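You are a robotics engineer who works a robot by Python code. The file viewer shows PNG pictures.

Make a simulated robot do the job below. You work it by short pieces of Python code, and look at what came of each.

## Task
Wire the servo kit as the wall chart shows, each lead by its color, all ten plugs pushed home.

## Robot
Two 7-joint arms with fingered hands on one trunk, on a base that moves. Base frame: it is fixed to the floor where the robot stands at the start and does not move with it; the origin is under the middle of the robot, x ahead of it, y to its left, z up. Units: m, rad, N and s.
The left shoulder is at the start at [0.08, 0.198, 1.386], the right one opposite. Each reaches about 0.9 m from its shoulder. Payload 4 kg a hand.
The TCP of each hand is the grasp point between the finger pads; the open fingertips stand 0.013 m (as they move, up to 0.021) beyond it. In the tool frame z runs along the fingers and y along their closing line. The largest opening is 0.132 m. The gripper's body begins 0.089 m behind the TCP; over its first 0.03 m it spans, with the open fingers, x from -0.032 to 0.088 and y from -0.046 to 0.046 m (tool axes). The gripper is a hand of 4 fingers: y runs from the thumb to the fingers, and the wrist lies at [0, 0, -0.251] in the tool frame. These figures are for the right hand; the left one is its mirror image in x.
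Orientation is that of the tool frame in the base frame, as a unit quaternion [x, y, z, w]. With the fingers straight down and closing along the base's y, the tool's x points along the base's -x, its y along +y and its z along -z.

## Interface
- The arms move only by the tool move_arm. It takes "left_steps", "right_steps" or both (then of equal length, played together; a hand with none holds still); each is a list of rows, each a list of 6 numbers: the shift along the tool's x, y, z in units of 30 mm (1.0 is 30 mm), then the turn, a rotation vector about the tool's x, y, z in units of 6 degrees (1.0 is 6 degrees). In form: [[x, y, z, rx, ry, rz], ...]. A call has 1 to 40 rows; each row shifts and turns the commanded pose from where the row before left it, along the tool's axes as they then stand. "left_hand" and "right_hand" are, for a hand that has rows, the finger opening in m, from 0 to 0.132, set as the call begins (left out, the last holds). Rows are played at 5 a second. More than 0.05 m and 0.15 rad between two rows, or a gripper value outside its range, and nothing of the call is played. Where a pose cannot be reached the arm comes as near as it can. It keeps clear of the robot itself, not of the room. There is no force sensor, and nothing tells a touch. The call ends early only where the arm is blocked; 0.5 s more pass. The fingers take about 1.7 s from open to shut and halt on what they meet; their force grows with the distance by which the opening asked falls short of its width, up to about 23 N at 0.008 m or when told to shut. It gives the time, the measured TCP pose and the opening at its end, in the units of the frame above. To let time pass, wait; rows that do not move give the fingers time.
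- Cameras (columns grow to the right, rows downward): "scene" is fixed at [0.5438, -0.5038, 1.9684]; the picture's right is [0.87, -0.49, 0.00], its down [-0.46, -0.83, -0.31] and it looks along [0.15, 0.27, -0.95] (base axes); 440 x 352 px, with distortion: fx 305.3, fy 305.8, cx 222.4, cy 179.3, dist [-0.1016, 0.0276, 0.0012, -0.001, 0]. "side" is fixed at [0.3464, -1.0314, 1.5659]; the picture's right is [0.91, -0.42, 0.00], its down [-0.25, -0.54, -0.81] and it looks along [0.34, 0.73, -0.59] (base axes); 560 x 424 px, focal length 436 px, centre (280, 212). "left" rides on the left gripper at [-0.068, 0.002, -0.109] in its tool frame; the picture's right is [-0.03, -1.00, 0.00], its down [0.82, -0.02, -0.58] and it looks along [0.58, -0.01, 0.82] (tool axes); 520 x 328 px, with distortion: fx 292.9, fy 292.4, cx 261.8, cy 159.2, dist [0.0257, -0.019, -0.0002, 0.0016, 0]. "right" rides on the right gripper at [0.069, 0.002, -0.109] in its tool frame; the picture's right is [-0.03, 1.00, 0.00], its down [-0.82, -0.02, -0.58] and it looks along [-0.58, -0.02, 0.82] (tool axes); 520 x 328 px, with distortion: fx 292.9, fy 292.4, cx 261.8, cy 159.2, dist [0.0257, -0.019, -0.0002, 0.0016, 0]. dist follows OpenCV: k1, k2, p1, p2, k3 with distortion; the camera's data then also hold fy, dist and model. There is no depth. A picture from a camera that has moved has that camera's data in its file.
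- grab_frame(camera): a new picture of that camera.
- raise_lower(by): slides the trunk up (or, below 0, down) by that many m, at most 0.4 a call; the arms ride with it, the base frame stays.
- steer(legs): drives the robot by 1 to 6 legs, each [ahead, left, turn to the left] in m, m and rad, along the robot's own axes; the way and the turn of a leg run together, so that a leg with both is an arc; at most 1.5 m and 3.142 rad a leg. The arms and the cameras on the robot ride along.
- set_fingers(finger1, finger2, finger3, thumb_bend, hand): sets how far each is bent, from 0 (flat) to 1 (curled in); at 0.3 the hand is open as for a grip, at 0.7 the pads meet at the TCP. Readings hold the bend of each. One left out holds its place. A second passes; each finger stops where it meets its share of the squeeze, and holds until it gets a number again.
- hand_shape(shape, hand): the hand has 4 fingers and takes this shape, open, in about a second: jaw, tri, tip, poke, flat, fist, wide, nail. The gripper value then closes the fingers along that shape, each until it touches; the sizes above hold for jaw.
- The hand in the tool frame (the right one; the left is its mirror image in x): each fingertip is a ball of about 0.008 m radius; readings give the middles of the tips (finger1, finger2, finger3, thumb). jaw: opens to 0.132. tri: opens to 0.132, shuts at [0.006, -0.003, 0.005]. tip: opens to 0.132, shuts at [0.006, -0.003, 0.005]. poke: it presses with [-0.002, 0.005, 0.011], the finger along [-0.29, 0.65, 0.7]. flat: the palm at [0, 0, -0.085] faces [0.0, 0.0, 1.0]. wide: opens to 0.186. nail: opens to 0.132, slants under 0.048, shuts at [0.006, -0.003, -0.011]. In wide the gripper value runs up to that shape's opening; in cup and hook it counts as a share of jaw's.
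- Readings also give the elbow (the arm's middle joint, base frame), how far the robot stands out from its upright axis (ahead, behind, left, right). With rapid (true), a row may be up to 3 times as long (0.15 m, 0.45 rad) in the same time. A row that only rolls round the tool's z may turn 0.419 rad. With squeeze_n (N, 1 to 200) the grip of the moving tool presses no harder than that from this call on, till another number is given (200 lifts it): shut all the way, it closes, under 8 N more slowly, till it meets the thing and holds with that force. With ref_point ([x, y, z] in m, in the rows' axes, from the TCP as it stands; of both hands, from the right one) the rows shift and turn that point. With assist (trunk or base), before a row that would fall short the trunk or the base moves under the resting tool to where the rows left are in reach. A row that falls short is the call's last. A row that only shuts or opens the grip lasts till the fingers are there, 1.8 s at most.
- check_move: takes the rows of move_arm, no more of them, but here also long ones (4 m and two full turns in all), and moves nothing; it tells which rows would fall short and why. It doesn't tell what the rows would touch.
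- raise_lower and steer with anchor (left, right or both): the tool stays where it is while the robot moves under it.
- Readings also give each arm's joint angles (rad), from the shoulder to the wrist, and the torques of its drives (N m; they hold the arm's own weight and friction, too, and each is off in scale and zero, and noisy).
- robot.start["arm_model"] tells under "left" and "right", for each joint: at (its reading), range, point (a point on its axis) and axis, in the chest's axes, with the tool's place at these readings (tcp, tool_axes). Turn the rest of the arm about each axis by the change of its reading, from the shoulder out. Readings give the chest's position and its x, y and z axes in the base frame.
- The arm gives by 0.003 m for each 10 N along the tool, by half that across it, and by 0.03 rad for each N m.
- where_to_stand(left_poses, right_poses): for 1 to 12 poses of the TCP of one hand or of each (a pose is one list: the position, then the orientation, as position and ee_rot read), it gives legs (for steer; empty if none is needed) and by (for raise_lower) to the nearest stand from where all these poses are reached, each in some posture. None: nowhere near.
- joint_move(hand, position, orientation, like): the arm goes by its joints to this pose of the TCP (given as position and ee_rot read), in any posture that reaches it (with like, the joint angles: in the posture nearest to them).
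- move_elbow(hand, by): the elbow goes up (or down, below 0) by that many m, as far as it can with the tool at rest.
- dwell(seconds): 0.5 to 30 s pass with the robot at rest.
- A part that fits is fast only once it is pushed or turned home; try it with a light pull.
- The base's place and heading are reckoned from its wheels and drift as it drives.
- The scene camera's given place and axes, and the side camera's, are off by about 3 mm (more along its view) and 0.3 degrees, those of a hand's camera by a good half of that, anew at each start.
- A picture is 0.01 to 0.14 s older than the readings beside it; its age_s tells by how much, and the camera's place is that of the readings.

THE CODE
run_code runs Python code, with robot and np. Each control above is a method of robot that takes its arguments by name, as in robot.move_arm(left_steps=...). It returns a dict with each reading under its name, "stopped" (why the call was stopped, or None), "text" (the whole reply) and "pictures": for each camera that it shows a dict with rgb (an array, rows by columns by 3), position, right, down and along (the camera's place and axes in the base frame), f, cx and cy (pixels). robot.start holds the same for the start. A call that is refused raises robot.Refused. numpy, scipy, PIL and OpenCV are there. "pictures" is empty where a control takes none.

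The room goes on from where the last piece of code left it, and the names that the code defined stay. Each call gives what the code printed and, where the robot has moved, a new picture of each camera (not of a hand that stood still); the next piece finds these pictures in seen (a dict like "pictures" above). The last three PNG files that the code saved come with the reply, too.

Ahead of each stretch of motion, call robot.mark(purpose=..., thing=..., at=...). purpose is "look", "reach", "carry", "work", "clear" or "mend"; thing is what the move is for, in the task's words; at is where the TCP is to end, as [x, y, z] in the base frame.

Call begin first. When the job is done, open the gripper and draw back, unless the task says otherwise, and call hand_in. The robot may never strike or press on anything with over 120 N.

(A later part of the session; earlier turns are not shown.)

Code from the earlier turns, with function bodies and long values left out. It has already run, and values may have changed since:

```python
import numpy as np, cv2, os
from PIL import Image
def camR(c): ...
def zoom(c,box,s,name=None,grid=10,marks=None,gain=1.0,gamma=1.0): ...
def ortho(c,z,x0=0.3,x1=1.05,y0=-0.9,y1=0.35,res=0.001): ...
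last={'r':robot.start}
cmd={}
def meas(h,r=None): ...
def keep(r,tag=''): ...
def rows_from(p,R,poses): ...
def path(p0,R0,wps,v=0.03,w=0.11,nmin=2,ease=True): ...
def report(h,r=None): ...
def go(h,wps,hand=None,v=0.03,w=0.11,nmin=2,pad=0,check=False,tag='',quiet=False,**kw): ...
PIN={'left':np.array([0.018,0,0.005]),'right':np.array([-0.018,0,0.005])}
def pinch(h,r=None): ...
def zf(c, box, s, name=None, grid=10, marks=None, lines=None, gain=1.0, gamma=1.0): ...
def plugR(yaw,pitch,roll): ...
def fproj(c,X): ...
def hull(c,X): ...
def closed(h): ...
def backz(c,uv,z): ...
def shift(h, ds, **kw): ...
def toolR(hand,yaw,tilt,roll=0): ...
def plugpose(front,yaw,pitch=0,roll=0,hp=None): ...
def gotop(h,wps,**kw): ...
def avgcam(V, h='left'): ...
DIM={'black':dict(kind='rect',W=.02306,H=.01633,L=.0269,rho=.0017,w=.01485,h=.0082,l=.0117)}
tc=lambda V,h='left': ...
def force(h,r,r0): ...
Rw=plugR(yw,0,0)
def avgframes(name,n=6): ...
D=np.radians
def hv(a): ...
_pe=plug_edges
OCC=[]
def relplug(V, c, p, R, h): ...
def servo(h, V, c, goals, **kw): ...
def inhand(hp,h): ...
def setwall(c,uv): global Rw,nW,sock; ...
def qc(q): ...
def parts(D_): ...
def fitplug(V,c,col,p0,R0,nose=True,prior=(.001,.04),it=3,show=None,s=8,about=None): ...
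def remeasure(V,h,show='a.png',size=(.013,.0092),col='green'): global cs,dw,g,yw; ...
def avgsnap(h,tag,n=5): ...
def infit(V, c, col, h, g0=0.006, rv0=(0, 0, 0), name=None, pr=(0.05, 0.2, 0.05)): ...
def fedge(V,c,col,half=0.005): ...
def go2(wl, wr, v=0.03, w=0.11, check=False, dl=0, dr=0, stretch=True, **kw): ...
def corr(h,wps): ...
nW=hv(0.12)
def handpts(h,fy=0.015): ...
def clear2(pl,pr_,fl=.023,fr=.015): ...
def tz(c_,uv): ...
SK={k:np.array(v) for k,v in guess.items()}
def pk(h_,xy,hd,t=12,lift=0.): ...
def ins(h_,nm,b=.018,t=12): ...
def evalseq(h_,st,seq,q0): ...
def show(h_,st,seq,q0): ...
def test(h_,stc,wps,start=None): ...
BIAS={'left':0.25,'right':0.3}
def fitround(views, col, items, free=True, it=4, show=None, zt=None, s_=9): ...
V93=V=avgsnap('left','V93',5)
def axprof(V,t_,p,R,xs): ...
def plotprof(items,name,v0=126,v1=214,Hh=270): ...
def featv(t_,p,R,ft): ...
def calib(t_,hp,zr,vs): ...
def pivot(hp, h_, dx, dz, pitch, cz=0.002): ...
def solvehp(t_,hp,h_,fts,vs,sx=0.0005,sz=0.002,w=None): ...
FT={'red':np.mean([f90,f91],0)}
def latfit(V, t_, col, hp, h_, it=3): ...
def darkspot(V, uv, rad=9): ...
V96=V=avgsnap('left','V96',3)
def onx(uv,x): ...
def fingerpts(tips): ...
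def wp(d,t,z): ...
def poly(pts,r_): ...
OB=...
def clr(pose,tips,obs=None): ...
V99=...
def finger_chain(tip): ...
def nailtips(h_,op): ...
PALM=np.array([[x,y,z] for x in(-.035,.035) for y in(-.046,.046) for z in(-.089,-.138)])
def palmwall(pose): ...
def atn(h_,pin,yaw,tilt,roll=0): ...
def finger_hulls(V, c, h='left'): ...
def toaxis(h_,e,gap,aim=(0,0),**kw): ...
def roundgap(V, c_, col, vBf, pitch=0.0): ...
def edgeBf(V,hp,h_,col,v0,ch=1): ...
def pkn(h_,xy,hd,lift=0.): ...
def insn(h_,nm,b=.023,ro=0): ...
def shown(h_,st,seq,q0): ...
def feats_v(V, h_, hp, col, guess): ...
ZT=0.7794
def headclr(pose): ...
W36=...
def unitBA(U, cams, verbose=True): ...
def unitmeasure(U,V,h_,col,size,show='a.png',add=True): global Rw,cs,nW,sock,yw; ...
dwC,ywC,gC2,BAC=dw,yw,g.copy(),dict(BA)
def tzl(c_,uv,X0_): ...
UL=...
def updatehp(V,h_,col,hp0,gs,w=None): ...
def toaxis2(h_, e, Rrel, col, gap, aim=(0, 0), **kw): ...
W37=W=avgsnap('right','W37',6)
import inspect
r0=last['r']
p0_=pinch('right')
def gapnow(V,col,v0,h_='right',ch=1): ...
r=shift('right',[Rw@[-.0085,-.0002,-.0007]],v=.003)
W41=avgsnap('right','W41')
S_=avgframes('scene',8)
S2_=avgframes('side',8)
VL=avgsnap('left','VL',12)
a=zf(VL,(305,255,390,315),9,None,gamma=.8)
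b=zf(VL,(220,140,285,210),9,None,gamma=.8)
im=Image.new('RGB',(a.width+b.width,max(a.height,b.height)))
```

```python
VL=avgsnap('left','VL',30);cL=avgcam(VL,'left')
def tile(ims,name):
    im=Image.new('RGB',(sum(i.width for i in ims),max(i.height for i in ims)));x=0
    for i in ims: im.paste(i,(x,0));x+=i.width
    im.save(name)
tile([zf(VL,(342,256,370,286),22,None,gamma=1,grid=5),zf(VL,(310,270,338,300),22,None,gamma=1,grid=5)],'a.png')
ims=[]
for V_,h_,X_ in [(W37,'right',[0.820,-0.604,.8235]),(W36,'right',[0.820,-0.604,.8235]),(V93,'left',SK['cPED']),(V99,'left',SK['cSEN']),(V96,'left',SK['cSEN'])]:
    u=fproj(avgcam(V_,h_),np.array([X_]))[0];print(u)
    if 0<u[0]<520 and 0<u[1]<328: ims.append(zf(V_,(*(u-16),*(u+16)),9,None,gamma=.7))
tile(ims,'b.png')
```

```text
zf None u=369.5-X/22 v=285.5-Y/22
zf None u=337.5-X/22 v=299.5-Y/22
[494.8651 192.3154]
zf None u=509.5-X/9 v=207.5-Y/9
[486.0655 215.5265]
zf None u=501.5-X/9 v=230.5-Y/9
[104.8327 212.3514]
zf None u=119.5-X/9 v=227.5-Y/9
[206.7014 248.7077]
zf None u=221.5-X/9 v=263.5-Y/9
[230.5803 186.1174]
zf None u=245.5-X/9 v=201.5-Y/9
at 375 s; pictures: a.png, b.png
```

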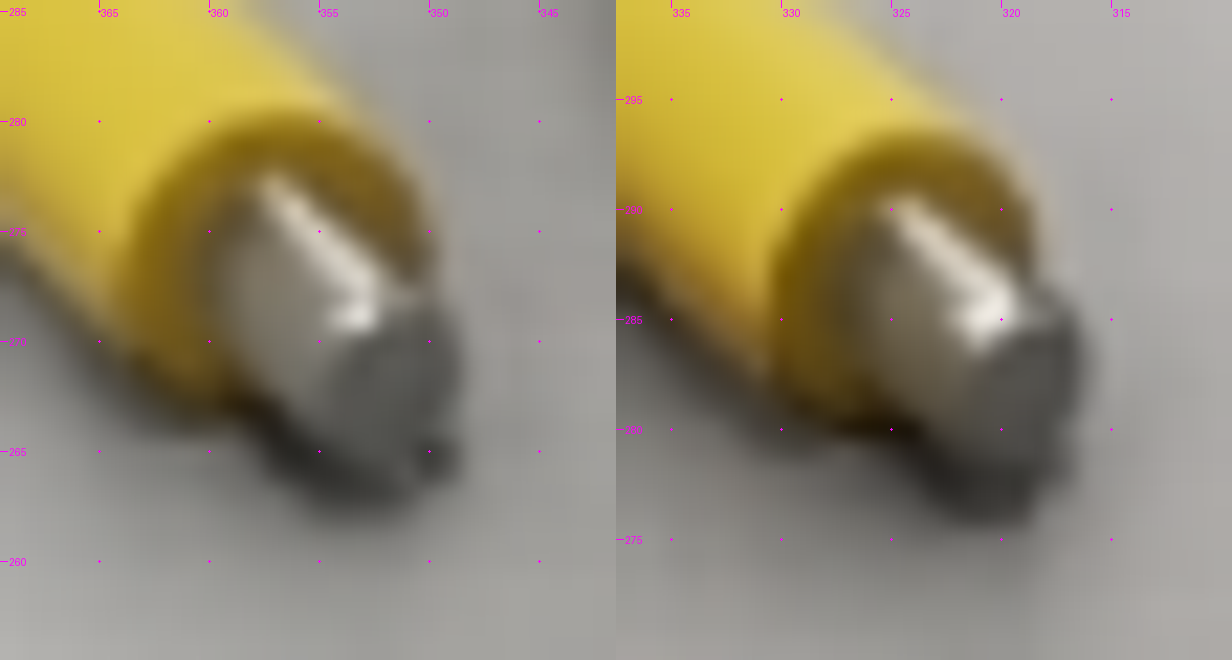

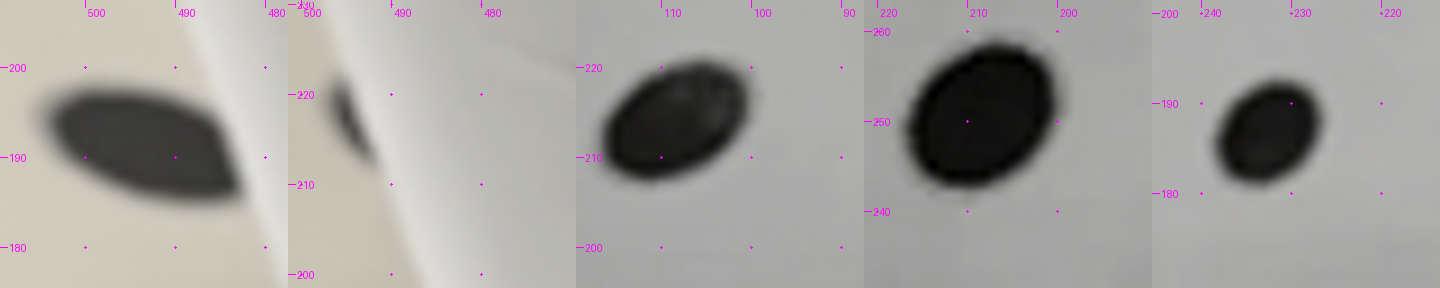

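```python
fy=backz(cL,[[356.5,273.5],[324.5,286.5]],ZT+.008);print(fy)
ry=backz(cL,[[370,287],[338,299]],ZT+.008);print(ry)
it_=[(fy[i,:2],np.arctan2(*(fy[i]-ry[i])[1::-1])) for i in range(2)];print(it_)
DIM['yellow'].update(W=.016,H=.016,L=.029)
PY=fitround([(VL,cL,'left',[0,1])],'yellow',it_,show='a.png',it=6)
DIM['blue']=dict(DIM['yellow'])
fb=backz(cL,[[258.5,187],[238,190]],ZT+.008);rb=backz(cL,[[263.5,161],[241,164]],ZT+.008);print(fb,rb)
it_=[(fb[i,:2],np.arctan2(*(fb[i]-rb[i])[1::-1])) for i in range(2)]
PB=fitround([(VL,cL,'left',[0,1])],'blue',it_,show='b.png',it=6)
```

```text
[[ 0.5486 -0.4079  0.7874]
 [ 0.5147 -0.4278  0.7874]]
[[ 0.5644 -0.4356  0.7874]
 [ 0.5296 -0.4555  0.7874]]
[(array([ 0.5486, -0.4079]), 2.0900687476503323), (array([ 0.5147, -0.4278]), 2.063956200147688)]
yellow W,L,rho [14.78 30.59  1.45] pts [49, 47] rms 0.40 [([0.5479, -0.4053, 0.7868], 118.5), ([0.5133, -0.425, 0.7868], 117.1)]
zf a.png u=385.5-X/9 v=314.5-Y/9
[[ 0.4636 -0.2743  0.7874]
 [ 0.4462 -0.2751  0.7874]] [[ 0.4712 -0.2487  0.7874]
 [ 0.4535 -0.2491  0.7874]]
blue W,L,rho [13.84 30.79  1.37] pts [85, 55] rms 0.53 [([0.4634, -0.2772, 0.7863], -106.6), ([0.445, -0.2783, 0.7863], -105.3)]
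zf b.png u=284.5-X/9 v=217.5-Y/9
at 375 s; pictures: a.png, b.png
```

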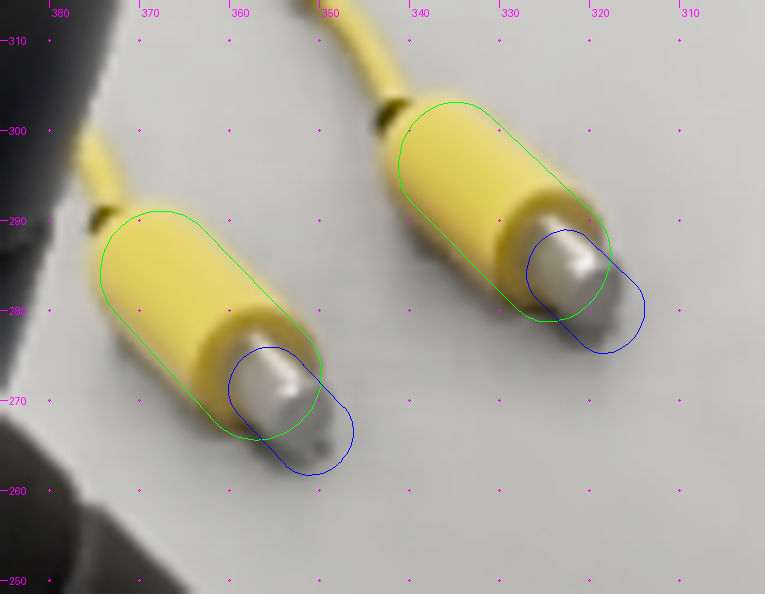

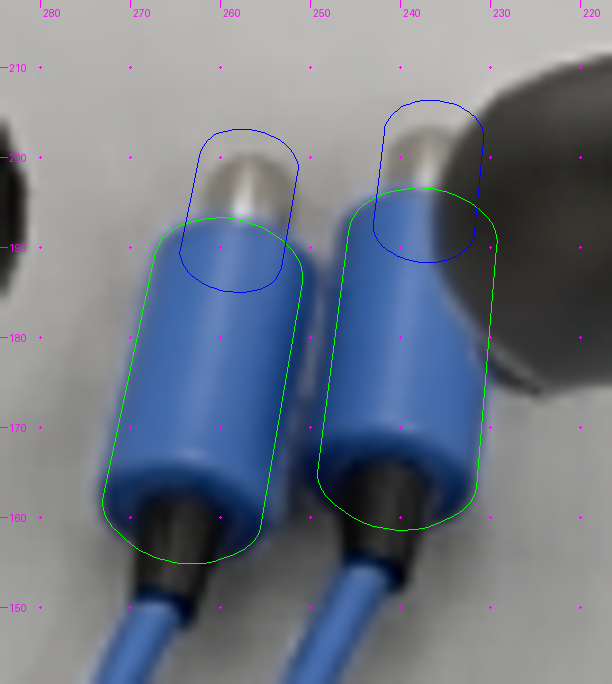

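```python
DIM['yellow'].update(W=.0158,H=.0158,L=.0295,rho=.0014,w=.0093,h=.0093,l=.0105,prof=[(0,.00465),(.0095,.00465),(.0105,.0037)])
DIM['blue']=dict(DIM['yellow'])
def plugobs(p,R,col):
    D_=DIM[col];o=[np.r_[p+R[:,0]*x,D_['W']/2] for x in np.linspace(-D_['L']+.005,-.005,8)]+[np.r_[p+R[:,0]*x,D_['w']/2] for x in(0,.004,.007)]+[np.r_[p+R[:,0]*x,.0038] for x in(-.032,-.036,-.04)]
    return np.array(o)
YA=(np.array([.5484,-.4063,ZT+.0079]),plugR(D(118.5),0,0));YB=(np.array([.5140,-.4261,ZT+.0079]),plugR(D(117.1),0,0))
def gripn(h_,P,back=.022,dz=.0045,roll=0,side=0,lift=0.,tilt=0):
    hd=np.arctan2(P[1][1,0],P[1][0,0]);Rr=plugR(hd,0,D(roll));return atn(h_,P[0]+Rr@[-back-.018,side,dz]+[0,0,lift],hd,D(tilt),D(roll))
print(PIN)
for ro in(0,8,11,14):
  for op in(.016,.022,.025):
    R_=toolR('right',D(118.5),0,D(ro));Rr=plugR(D(118.5),0,D(ro));po=atn('right',YA[0]+Rr@[-.022,-.0005,.0045],D(118.5),0,D(ro))
    print(ro,op,clr(po,nailtips('right',op),{'A':plugobs(*YA,'yellow'),'B':plugobs(*YB,'yellow')}))
```

```text
{'left': array([ 0.018,  0.   , -0.011]), 'right': array([-0.018,  0.   , -0.011])}
0 0.016 {'A': (0, 1), 'B': (-2, 1), 'wall': 162, 'low': [4.1, 4.1, 4.1, 4.1]}
0 0.022 {'A': (3, 1), 'B': (-3, 1), 'wall': 160, 'low': [4.1, 4.1, 4.1, 4.1]}
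0 0.025 {'A': (4, 1), 'B': (-4, 1), 'wall': 159, 'low': [4.1, 4.1, 4.1, 4.1]}
8 0.016 {'A': (0, 1), 'B': (3, 1), 'wall': 157, 'low': [6.2, 6.2, 1.8, 1.8]}
8 0.022 {'A': (3, 1), 'B': (2, 1), 'wall': 155, 'low': [6.6, 6.6, 1.3, 1.3]}
8 0.025 {'A': (4, 1), 'B': (1, 1), 'wall': 154, 'low': [6.8, 6.8, 1.1, 1.1]}
11 0.016 {'A': (0, 1), 'B': (5, 1), 'wall': 156, 'low': [7.0, 7.0, 0.9, 0.9]}
11 0.022 {'A': (3, 1), 'B': (3, 1), 'wall': 154, 'low': [7.5, 7.5, 0.3, 0.3]}
11 0.025 {'A': (4, 1), 'B': (3, 1), 'wall': 153, 'low': [7.8, 7.8, 0.0, 0.0]}
14 0.016 {'A': (0, 1), 'B': (6, 1), 'wall': 154, 'low': [7.7, 7.7, -0.0, -0.0]}
14 0.022 {'A': (3, 1), 'B': (5, 1), 'wall': 152, 'low': [8.4, 8.4, -0.8, -0.8]}
14 0.025 {'A': (4, 1), 'B': (4, 1), 'wall': 151, 'low': [8.8, 8.8, -1.1, -1.1]}
at 375 s; pictures: none, as the robot has not moved
```

```python
def gripn(h_,P,back=.022,dz=.0045,roll=0,side=0,lift=0.,tilt=0):
    hd=np.arctan2(P[1][1,0],P[1][0,0]);Rr=plugR(hd,0,D(roll));return atn(h_,P[0]+Rr@[-back,side,dz]+[0,0,lift],hd,D(tilt),D(roll))
pm,Rm=meas('right');pc,Rc=cmd['right']
wps=[(pm+np.array([0,0,.0]),Rm),(pm-nW*.003+np.array([0,-.002,.018]),Rm),(pm-nW*.04+np.array([0,-.003,.04]),Rm),atn('right',[.69,-.62,.885],D(55),0,D(8)),gripn('right',YA,back=.035,roll=9,lift=.045)]
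print([headclr(w_) for w_ in wps])
go('right',wps,check=True,v=.035,w=.14)
gotop('right',wps+[gripn('right',YA,roll=9)],check=True,v=.035,w=.14)
```

```text
[21, 23, 48, 70, 243]
19 rows every row is in reach
right fingertips at the last pose, as now bent (base frame): [[0.578, -0.472, 0.835], [0.556, -0.442, 0.838], [0.575, -0.432, 0.835], [0.59, -0.465, 0.834]]
21 rows every row is in reach
right fingertips at the last pose, as now bent (base frame): [[0.568, -0.461, 0.79], [0.547, -0.432, 0.793], [0.566, -0.422, 0.79], [0.581, -0.455, 0.789]]
at 375 s; pictures: scene, side
```

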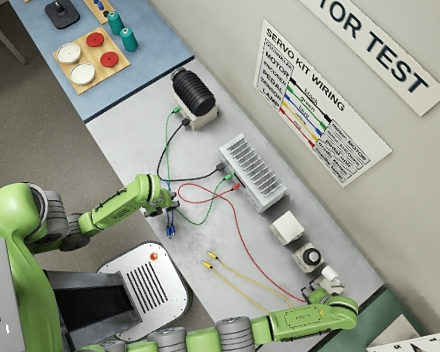

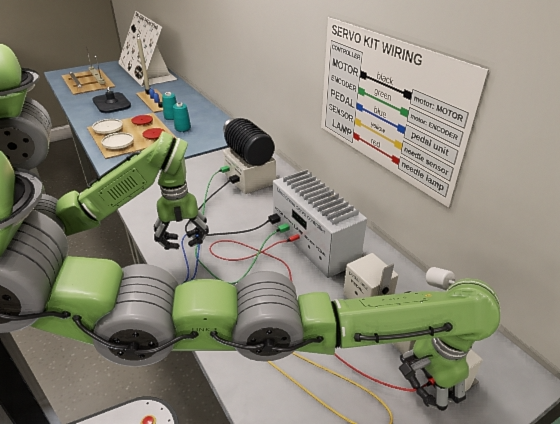

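```python
pc,Rc=cmd['right']
w1=[(pc+np.array([0,-.002,.016]),Rc),(pc-nW*.045+np.array([0,-.003,.04]),Rc)]
robot.mark(purpose='clear',thing='red plug in the needle lamp',at=w1[-1][0].tolist())
ps=path(pc,Rc,w1,v=.016);rows=[[0.]*6]*2+rows_from(pc,Rc,ps)
r=keep(robot.move_arm(right_steps=rows,right_hand=.022,squeeze_n=200));cmd['right']=ps[-1];report('right')
W42=avgsnap('right','W42')
zf(W42,(150,130,520,328),3,'a.png',grid=50)
```

```text
right t 378.3 stop None p [ 0.7498 -0.7331  0.8571] err mm [2.3 1.  0.1] rot err [ 0.002  -0.005  -0.0005] open 0.0232 q [0.365, 0.613, 0.728, 0.476, 2.379, 2.358, 0.325] chest z 1.2081
zf a.png u=519.5-X/3 v=327.5-Y/3
at 378 s; pictures: scene, right, side, a.png
```

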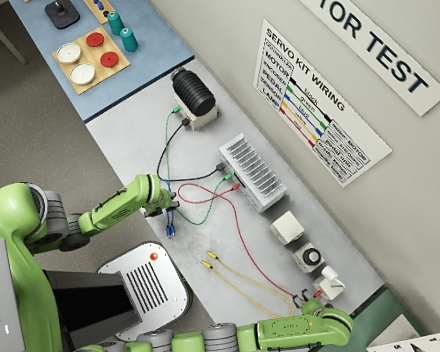

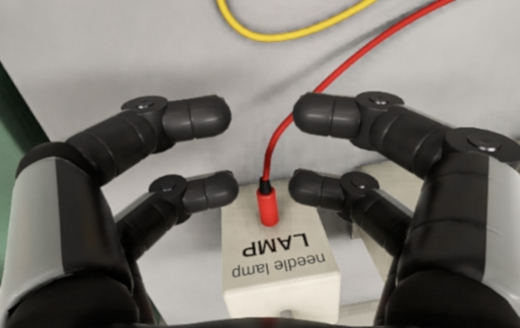

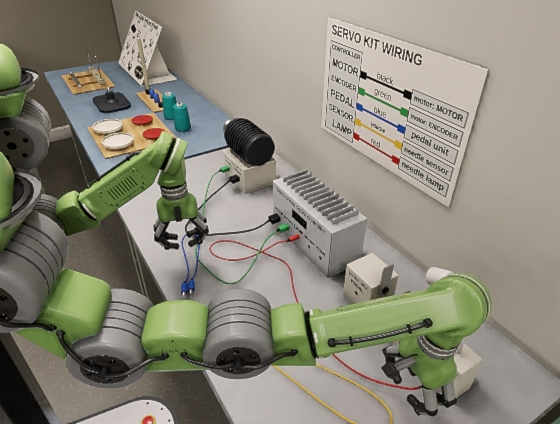

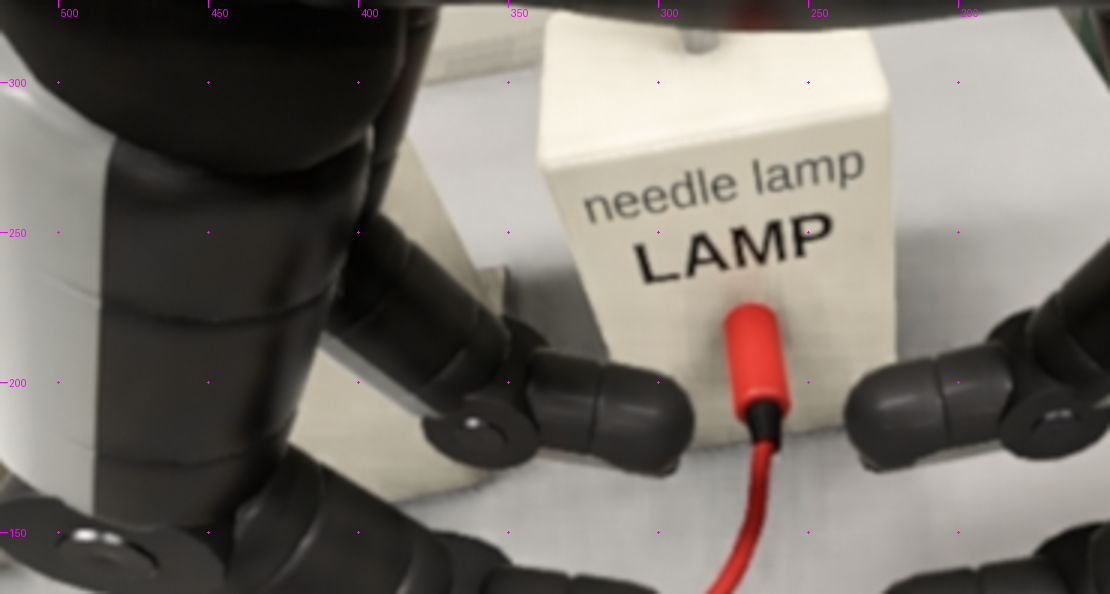

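```python
wps=[atn('right',[.68,-.60,.88],D(58),0,D(8)),gripn('right',YA,back=.027,roll=9,lift=.032)]
robot.mark(purpose='reach',thing='yellow plug',at=gripn('right',YA,roll=9)[0].tolist())
r=gotop('right',wps,v=.035,w=.15)
W43=avgsnap('right','W43',8);c43=avgcam(W43,'right')
VL2=avgsnap('left','VL2',8)
PY=fitround([(W43,c43,'right',[0,1])],'yellow',[(YA[0][:2],D(118.5)),(YB[0][:2],D(117.1))],show='a.png',it=6)
```

```text
right t 382.7 stop None p [ 0.5668 -0.4471  0.8107] err mm [ 0.1  0.3 -2.1] rot err [ 0.0049 -0.002   0.0024] open 0.0232 q [-0.319, -0.398, 1.667, 0.501, 2.136, 2.491, -1.162] chest z 1.2051
yellow W,L,rho [14.77 30.23  1.42] pts [123, 63] rms 0.28 [([0.5479, -0.4061, 0.7868], 119.6), ([0.5116, -0.4229, 0.7868], 120.0)]
zf a.png u=345.5-X/9 v=212.5-Y/9
at 383 s; pictures: scene, right, side, a.png
```

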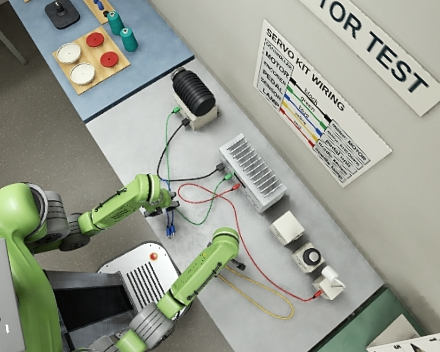

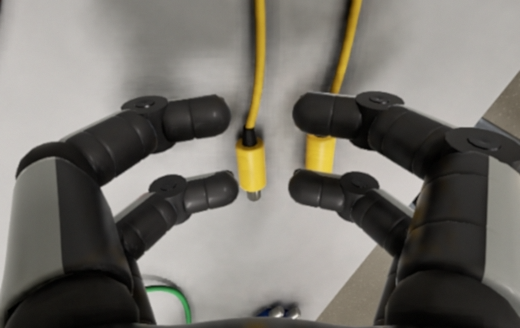

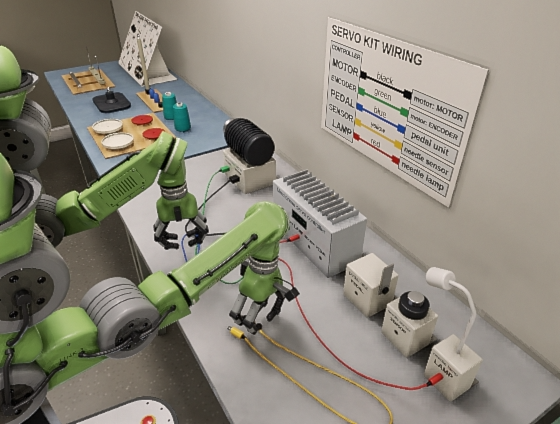

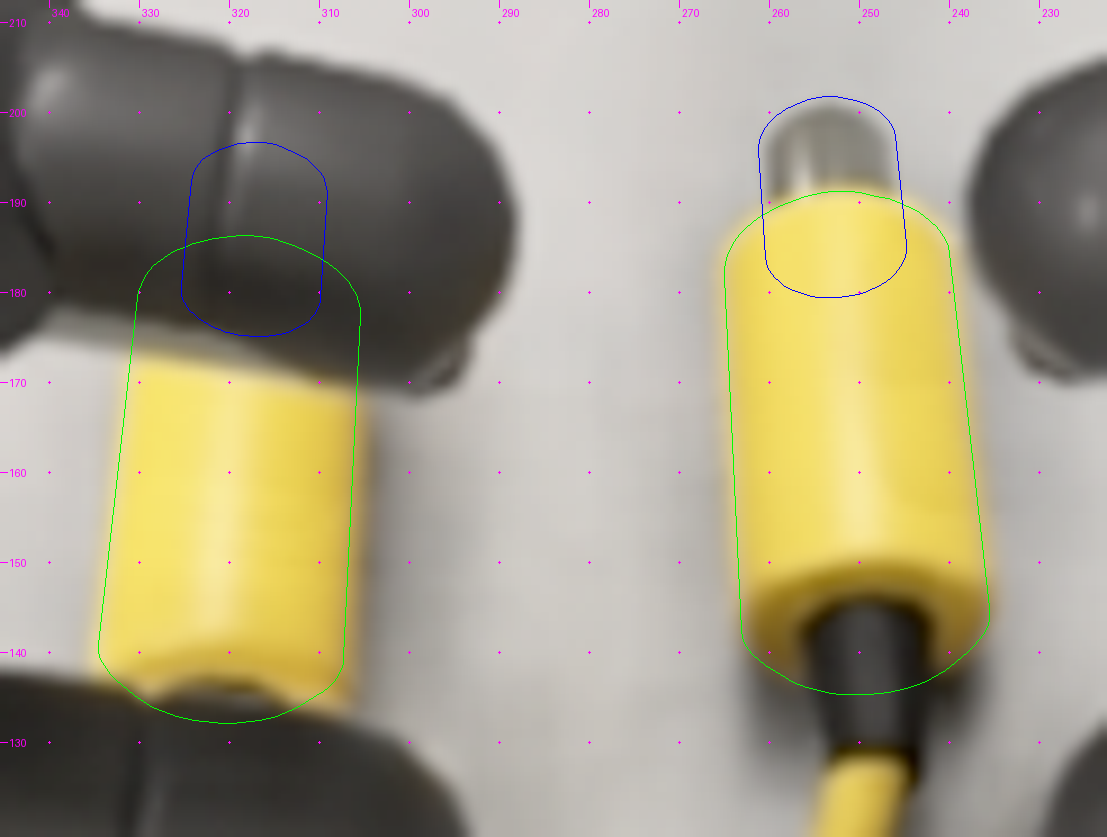

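```python
DIM['yellow'].update(W=.0150,H=.0150,L=.0301,w=.0085,h=.0085,l=.0102,prof=[(0,.00425),(.0092,.00425),(.0102,.0033)])
PY=fitround([(W43,c43,'right',[0,1])],'yellow',[(PY[0][0][:2],D(119.6)),(PY[1][0][:2],D(120))],free=False)
YA=PY[0];YB=(np.array([.5128,-.4245,ZT+.0075]),plugR(D(118.5),0,0))
relplug(W43,c43,*YA,'right')
go_=gripn('right',YA,back=.0228,roll=9,dz=.0046,side=-.0003)
print(clr(go_,nailtips('right',.0232),{'A':plugobs(*YA,'yellow'),'B':plugobs(*YB,'yellow')}))
r=servo('right',W43,c43,[gripn('right',YA,back=.0228,roll=9,dz=.0046,side=-.0003,lift=.014),go_],v=.009)
W44=avgsnap('right','W44',8);c44=avgcam(W44,'right')
P2=fitround([(W44,c44,'right',[0])],'yellow',[(YA[0][:2],D(119.6))],free=False,show='a.png');relplug(W44,c44,*P2[0],'right');print(pinch('right'),r['right_fingertips'])
```

```text
yellow W,L,rho [15.   30.1   1.42] pts [122, 64] rms 0.35 [([0.5481, -0.4062, 0.7869], 119.5), ([0.512, -0.4232, 0.7869], 119.7)]
pinch in plug axes (fwd,left,up) mm [-27.    1.4  35.1]
{'A': (4, 1), 'B': (2, 1), 'wall': 154, 'low': [6.8, 6.8, 0.6, 0.6]}
right t 384.3 stop None p [ 0.5677 -0.4422  0.781 ] err mm [ 0.7  0.2 -1.2] rot err [ 0.0013 -0.0006  0.0021] open 0.0232 q [-0.335, -0.377, 1.548, 0.567, 2.175, 2.433, -1.119] chest z 1.2025
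yellow W,L,rho [15.   30.1   1.42] pts [150] rms 0.28 [([0.5479, -0.407, 0.7869], 119.9)]
zf a.png u=289.5-X/9 v=244.5-Y/9
pinch in plug axes (fwd,left,up) mm [-22.2  -0.8   5.3]
[ 0.5604 -0.4257  0.7919] [[0.0182, 0.0198, -0.0108], [-0.0179, 0.0186, -0.0117], [-0.0175, -0.0192, -0.0112], [0.0183, -0.0196, -0.0113]]
at 384 s; pictures: scene, right, side, a.png
```

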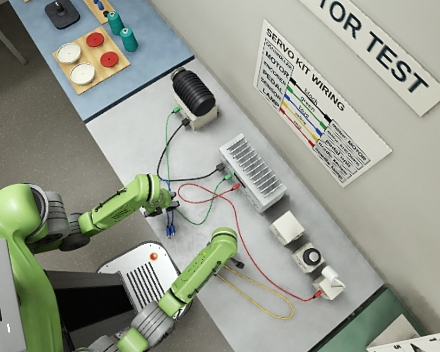

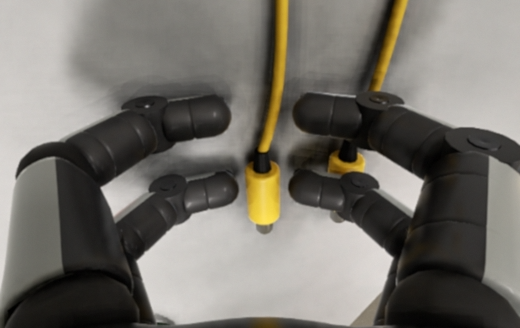

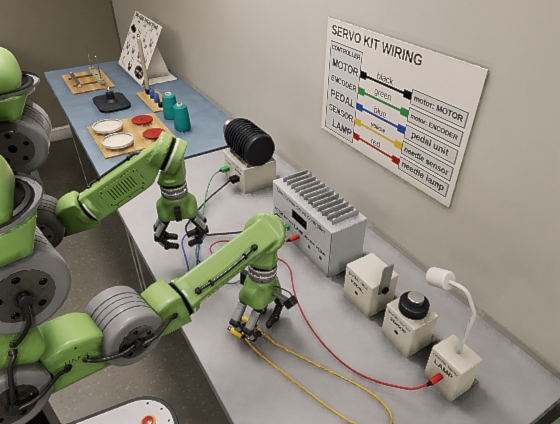

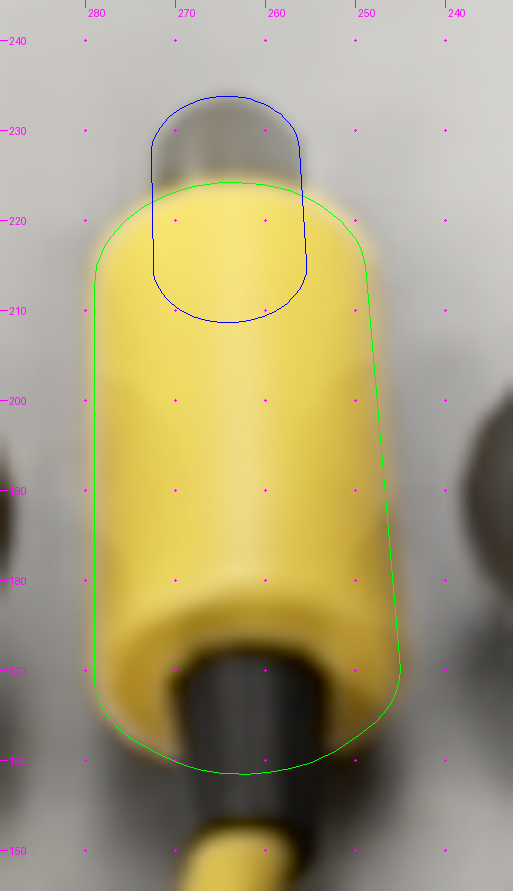

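```python
pc,Rc=cmd['right'];g1=(pc+np.array([0,0,-.0011]),Rc)
r=keep(robot.move_arm(right_steps=rows_from(pc,Rc,[g1])+[[0.]*6]*2,right_hand=0,squeeze_n=5));cmd['right']=g1;report('right');print(r['right_fingertips'])
W45=avgsnap('right','W45',6)
zf(W45,(200,80,370,250),5,'a.png',gamma=.7)
```

```text
right t 385.4 stop None p [ 0.5676 -0.442   0.7809] err mm [ 0.6  0.4 -0.2] rot err [-0.001   0.0033  0.0038] open 0.0079 q [-0.335, -0.375, 1.548, 0.565, 2.176, 2.435, -1.121] chest z 1.2025
[[0.0177, 0.0079, -0.0106], [-0.0182, 0.0148, -0.0112], [-0.0174, -0.015, -0.011], [0.0174, -0.0104, -0.0107]]
zf a.png u=369.5-X/5 v=249.5-Y/5
at 386 s; pictures: scene, right, side, a.png
```

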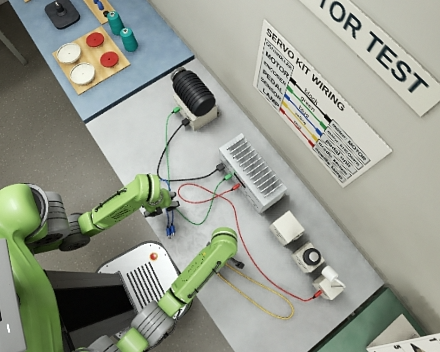

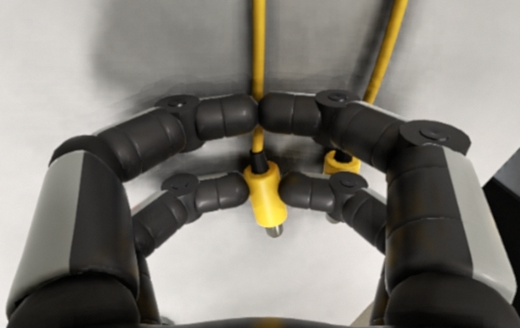

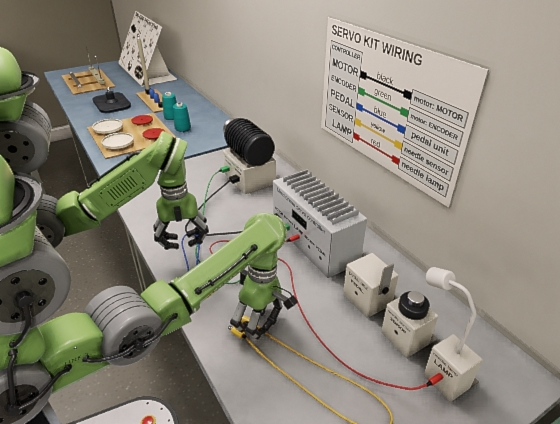

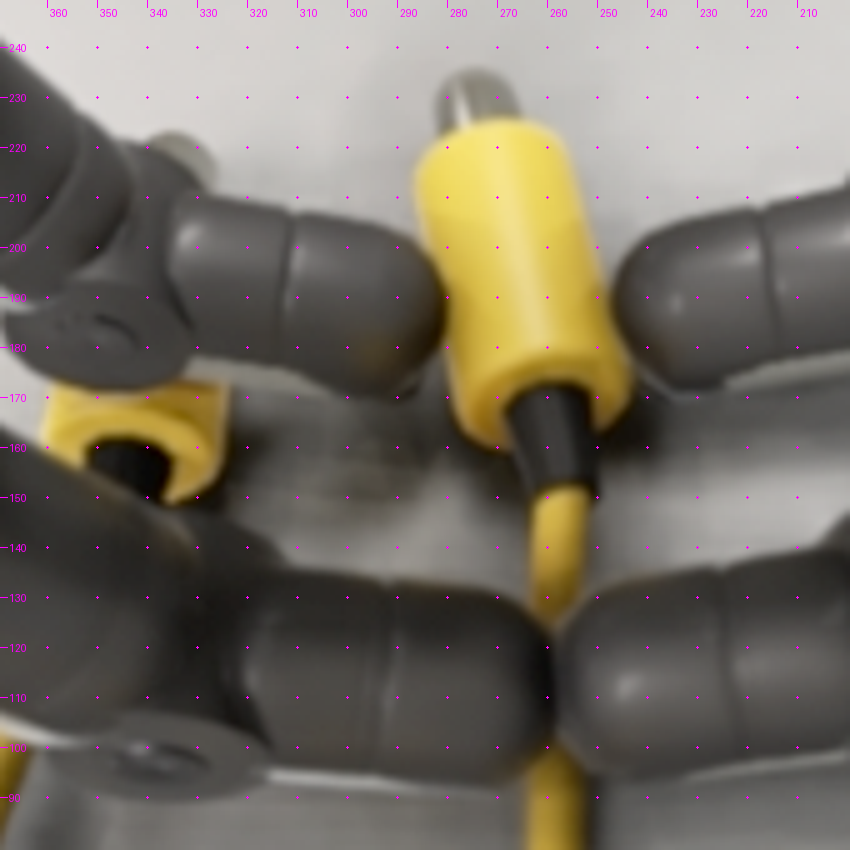

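```python
r=keep(robot.move_arm(right_steps=[[0.]*6]*3,right_hand=0,squeeze_n=20));report('right');print(r['right_fingertips'])
W46=avgsnap('right','W46',10);c46=avgcam(W46,'right')
P2=fitround([(W46,c46,'right',[0])],'yellow',[(YA[0][:2]+[-.003,-.001],D(128))],free=False,show='a.png',it=8);pt,Rt=relplug(W46,c46,*P2[0],'right')
zf(W46,(200,80,370,250),5,'b.png',gamma=.7)
```

```text
right t 386.9 stop None p [ 0.5675 -0.442   0.7812] err mm [0.5 0.4 0.1] rot err [-0.001   0.0033  0.0038] open 0.0011 q [-0.335, -0.374, 1.548, 0.564, 2.175, 2.436, -1.122] chest z 1.2026
[[0.0192, 0.0051, -0.0094], [-0.0182, 0.0133, -0.0124], [-0.0177, -0.0132, -0.0112], [0.0179, -0.0077, -0.0101]]
yellow W,L,rho [15.   30.1   1.42] pts [84] rms 1.11 [([0.5451, -0.4049, 0.7869], 122.6)]
zf a.png u=292.5-X/9 v=248.5-Y/9
pinch in plug axes (fwd,left,up) mm [-25.2  -1.2   5.2]
zf b.png u=369.5-X/5 v=249.5-Y/5
at 388 s; pictures: scene, side, a.png, b.png
```

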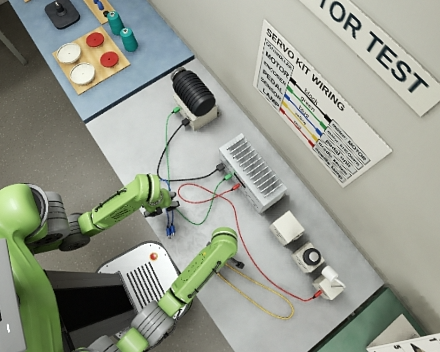

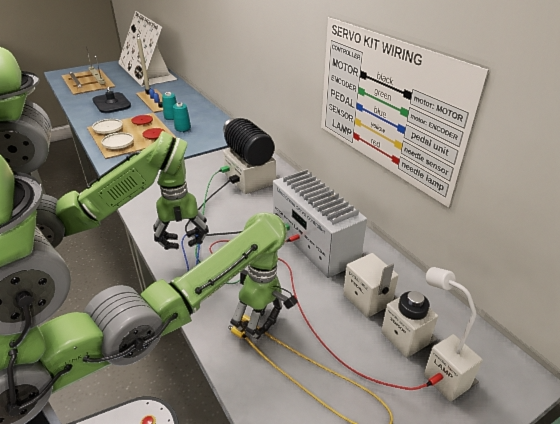

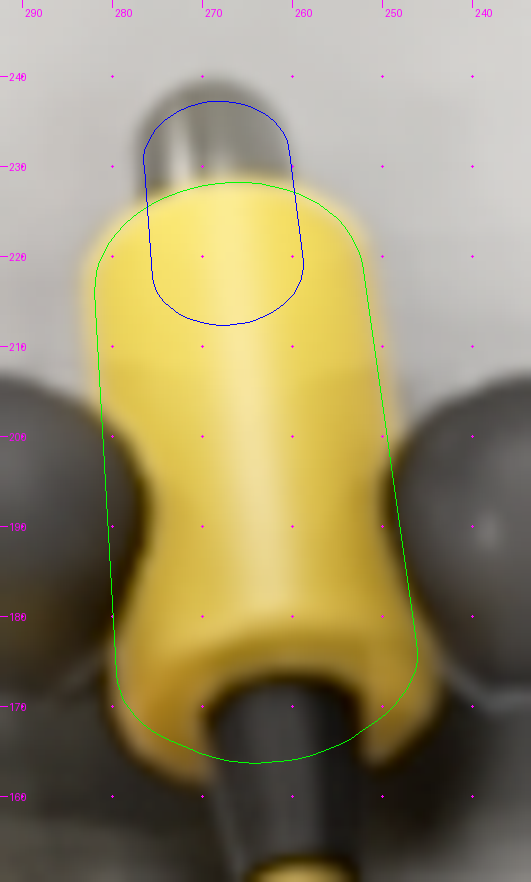

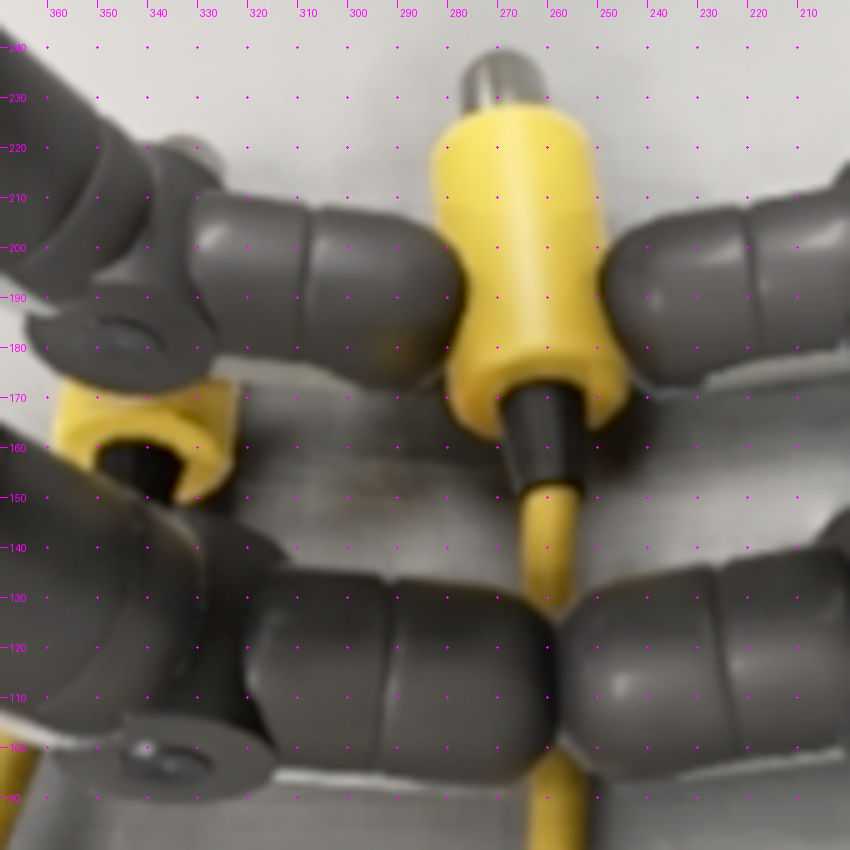

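```python
def feats_v(V,h_,hp,col,guess,win=2.2):
    # E (cord/boot), C (boot/body), Bf (front edge), A (pin) rows along the plug's axis
    uv,pr_=axprof(V,tc(V,h_),*hp,np.linspace(-.055,.036,1300));v=uv[:,1];G_=pr_@[.299,.587,.114];out=[]
    sig=[pr_.max(1),pr_.max(1),G_ if col=='yellow' else pr_.min(1),G_]
    for k,(v0,F_) in enumerate(zip(guess,sig)):
        w=np.abs(v-v0)<win;d_=np.gradient(F_,v)[w];d_=-d_ if k==0 else (d_ if k==1 else np.abs(d_));i=d_.argmax();m=(d_>0.6*d_[i])&(np.abs(v[w]-v[w][i])<1.2);out.append(float((v[w][m]*d_[m]).sum()/d_[m].sum()))
    return np.round(out,2)
def tohand(V,c,P,h_):
    # plug pose in the tool frame, its roll set to the hand's
    Rt=camR(c).T@camR(tc(V,h_));pt=c['position']-Rt@tc(V,h_)['position'];x=Rt.T@P[1][:,0];z=np.array([0,0,-1.]);z-=x*(x@z);z/=np.linalg.norm(z)
    return Rt.T@(P[0]-pt),np.stack([x,np.cross(z,x),z],1)
Pf=fitround([(W44,c44,'right',[0])],'yellow',[(YA[0][:2],D(119.6))],free=True)
Pf=fitround([(W44,c44,'right',[0])],'yellow',[(YA[0][:2],D(119.6))],free=True)
DIM['yellow'].update(W=.0150,H=.0150,L=.0301)
Pf=fitround([(W44,c44,'right',[0])],'yellow',[(YA[0][:2],D(119.6))],free=False)
HPf=tohand(W44,c44,Pf[0],'right');inhand(HPf,'right')
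vs=feats_v(W44,'right',HPf,'yellow',[152.5,172.5,224.5,233.5]);print(vs)
FT['yellow']=np.array(calib(tc(W44,'right'),HPf,[(.0022,0),(.00395,0),(.0061,.0014),(.00325,.001)],vs));print(FT['yellow'])
HP=tohand(W46,c46,P2[0],'right')
HP=updatehp(W46,'right','yellow',HPf,[152.5,173.5,228.5,239.5])
def showhp(V,h_,hp,col,name,s_=8):
    t_=tc(V,h_);B_,N_=parts(DIM[col]);ln=[closed(hull(t_,hp[0]+B_@hp[1].T)),(closed(hull(t_,hp[0]+N_@hp[1].T)),(255,0,0))];al=np.vstack([ln[0],ln[1][0]]);return zf(V,(*(al.min(0)-14),*(al.max(0)+12)),s_,name,gamma=.7,lines=ln)
showhp(W46,'right',HP,'yellow','a.png')
```

```text
yellow W,L,rho [14.82 30.28  1.41] pts [149] rms 0.23 [([0.5478, -0.4068, 0.7868], 119.9)]
yellow W,L,rho [14.83 30.27  1.41] pts [149] rms 0.23 [([0.5478, -0.4068, 0.7868], 119.9)]
yellow W,L,rho [15.   30.1   1.41] pts [150] rms 0.28 [([0.5479, -0.407, 0.7869], 119.9)]
pinch in plug [-22.2   0.1   5.4] plug ypr in hand [ 0.4 -0.1 -0. ]
[151.91 173.34 224.48 233.63]
[[-0.0393  0.0022  0.    ]
 [-0.0293  0.004   0.    ]
 [-0.0018  0.0061  0.0014]
 [ 0.0087  0.0032  0.001 ]]
marks [151.62 173.93 228.5  239.54]
slip fwd,up mm [0.13 0.99] nose-up deg 5.1 res px [ 0.   -0.05  0.1  -0.07]
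side mm 0.65 yaw 4.0 bias 0.45 pts 93 rms 0.22
pinch in plug [-22.1  -0.2   4.4] plug ypr in hand [ 4.4 -5.1 -0.4]
zf a.png u=293.5-X/8 v=250.5-Y/8
at 388 s; pictures: a.png
```

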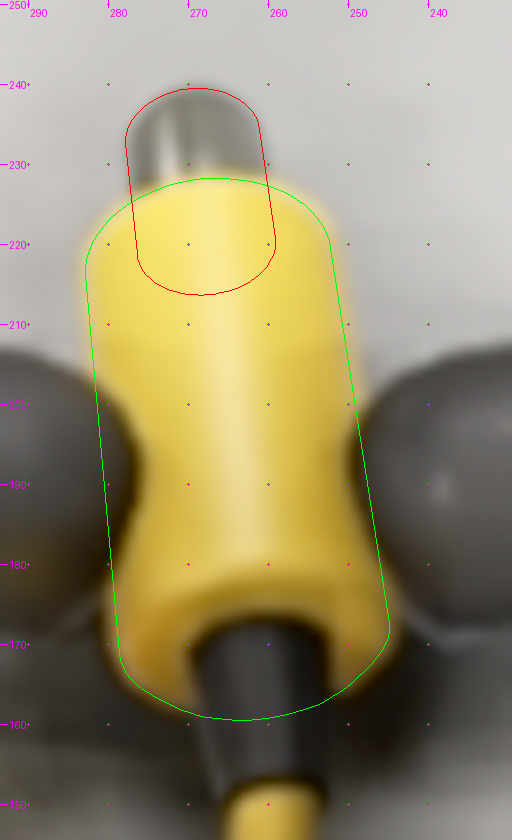

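```python
print(PALM.shape,PALM.min(0),PALM.max(0),list(OB.keys()),dwC,ywC,gC2)
```

```text
(8, 3) [-0.035 -0.046 -0.138] [ 0.035  0.046 -0.089] ['black', 'green'] 0.7372195713313427 0.12054402082133252 [[-0.0011 -0.0017 -0.0005  0.0007]
 [-0.0006 -0.0003  0.0004 -0.0067]]
at 388 s; pictures: none, as the robot has not moved
```

```python
yw=.126;Rw=plugR(yw,0,0);nW=hv(yw);sock=np.array([.7785,-.2859,.8235]);dw=sock@nW
def seatedobs(X,col):
    D_=DIM[col];o=[np.r_[X+nW*x,D_['W']/2] for x in np.linspace(-D_['L']+.004,-.003,8)]+[np.r_[X+nW*x,.004] for x in(-.032,-.036,-.04)]+[np.r_[X+nW*x-[0,0,z],.0025] for x,z in((-.045,0),(-.05,.001),(-.055,.002),(-.06,.003),(-.065,.005),(-.07,.007))]
    return np.array(o)
OBS={'red':seatedobs(np.array([.7722,-.2365,.8235]),'red')}
tipsR=np.array(last['r']['right_fingertips'])
for ro in(0,4,8):
    for pit in(0,-3):
        po=plugpose(sock,yw,D(pit),D(ro));print(ro,pit,clr(po,tipsR,OBS),clr(po,nailtips('right',.022),OBS)['red'],palmwall(po))
pm,Rm=meas('right')
wps=[(pm+[0,0,.02],Rm),plugpose([.61,-.345,.84],D(85),D(-3),D(8)),plugpose(sock-nW*.07+[0,0,.006],yw+D(6),D(-3),D(7))]
gotop('right',wps+[plugpose(sock,yw,0,D(7))],check=True,v=.03,w=.14)
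```

```text
0 0 {'red': (7, 1), 'wall': -1, 'low': [41.9, 41.5, 40.4, 42.5]} (3, 1) -10
0 -3 {'red': (6, 1), 'wall': 4, 'low': [38.8, 40.4, 39.2, 39.4]} (2, 1) -3
4 0 {'red': (9, 1), 'wall': -1, 'low': [42.4, 42.4, 39.5, 42.1]} (5, 1) -10
4 -3 {'red': (8, 1), 'wall': 4, 'low': [39.3, 41.3, 38.2, 39.1]} (5, 1) -3
8 0 {'red': (11, 1), 'wall': -1, 'low': [42.9, 43.3, 38.5, 41.7]} (8, 1) -10
8 -3 {'red': (11, 1), 'wall': 4, 'low': [39.8, 42.2, 37.3, 38.6]} (7, 1) -3
19 rows every row is in reach
right fingertips at the last pose, as now bent (base frame): [[0.719, -0.287, 0.83], [0.755, -0.277, 0.83], [0.756, -0.303, 0.827], [0.72, -0.3, 0.829]]
at 392 s; pictures: scene, side
```

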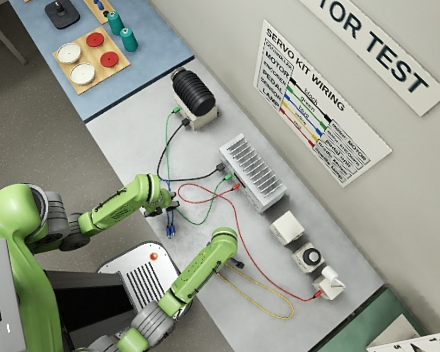

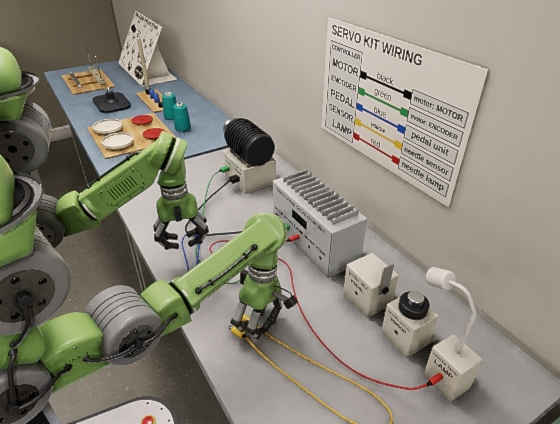

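```python
wps=[(pm+[0,0,.02],Rm),plugpose([.61,-.345,.84],D(85),D(-3),D(8)),plugpose(sock-nW*.07+[0,0,.006],yw+D(6),D(-4),D(7))]
robot.mark(purpose='carry',thing='yellow plug to the controller SENSOR socket',at=plugpose(sock,yw,D(-3),D(7))[0].tolist())
r=gotop('right',wps,v=.026,w=.13)
W47=avgsnap('right','W47',8);c47=avgcam(W47,'right');print(r['right_fingertips'])
zf(W47,(170,90,400,328),4,'a.png',gamma=.7,grid=20,marks=fproj(c47,np.array([sock])))
```

```text
right t 396.2 stop None p [ 0.6691 -0.3029  0.8212] err mm [ 0.5 -0.3 -0.5] rot err [ 0.002  -0.0014  0.0038] open 0.001 q [-0.447, 0.347, 0.71, 0.874, 2.321, 2.47, 0.941] chest z 1.2055
[[0.0192, 0.0051, -0.0094], [-0.0182, 0.0133, -0.0124], [-0.0174, -0.0131, -0.012], [0.0179, -0.0077, -0.0101]]
zf a.png u=399.5-X/4 v=327.5-Y/4
at 396 s; pictures: scene, right, side, a.png
```

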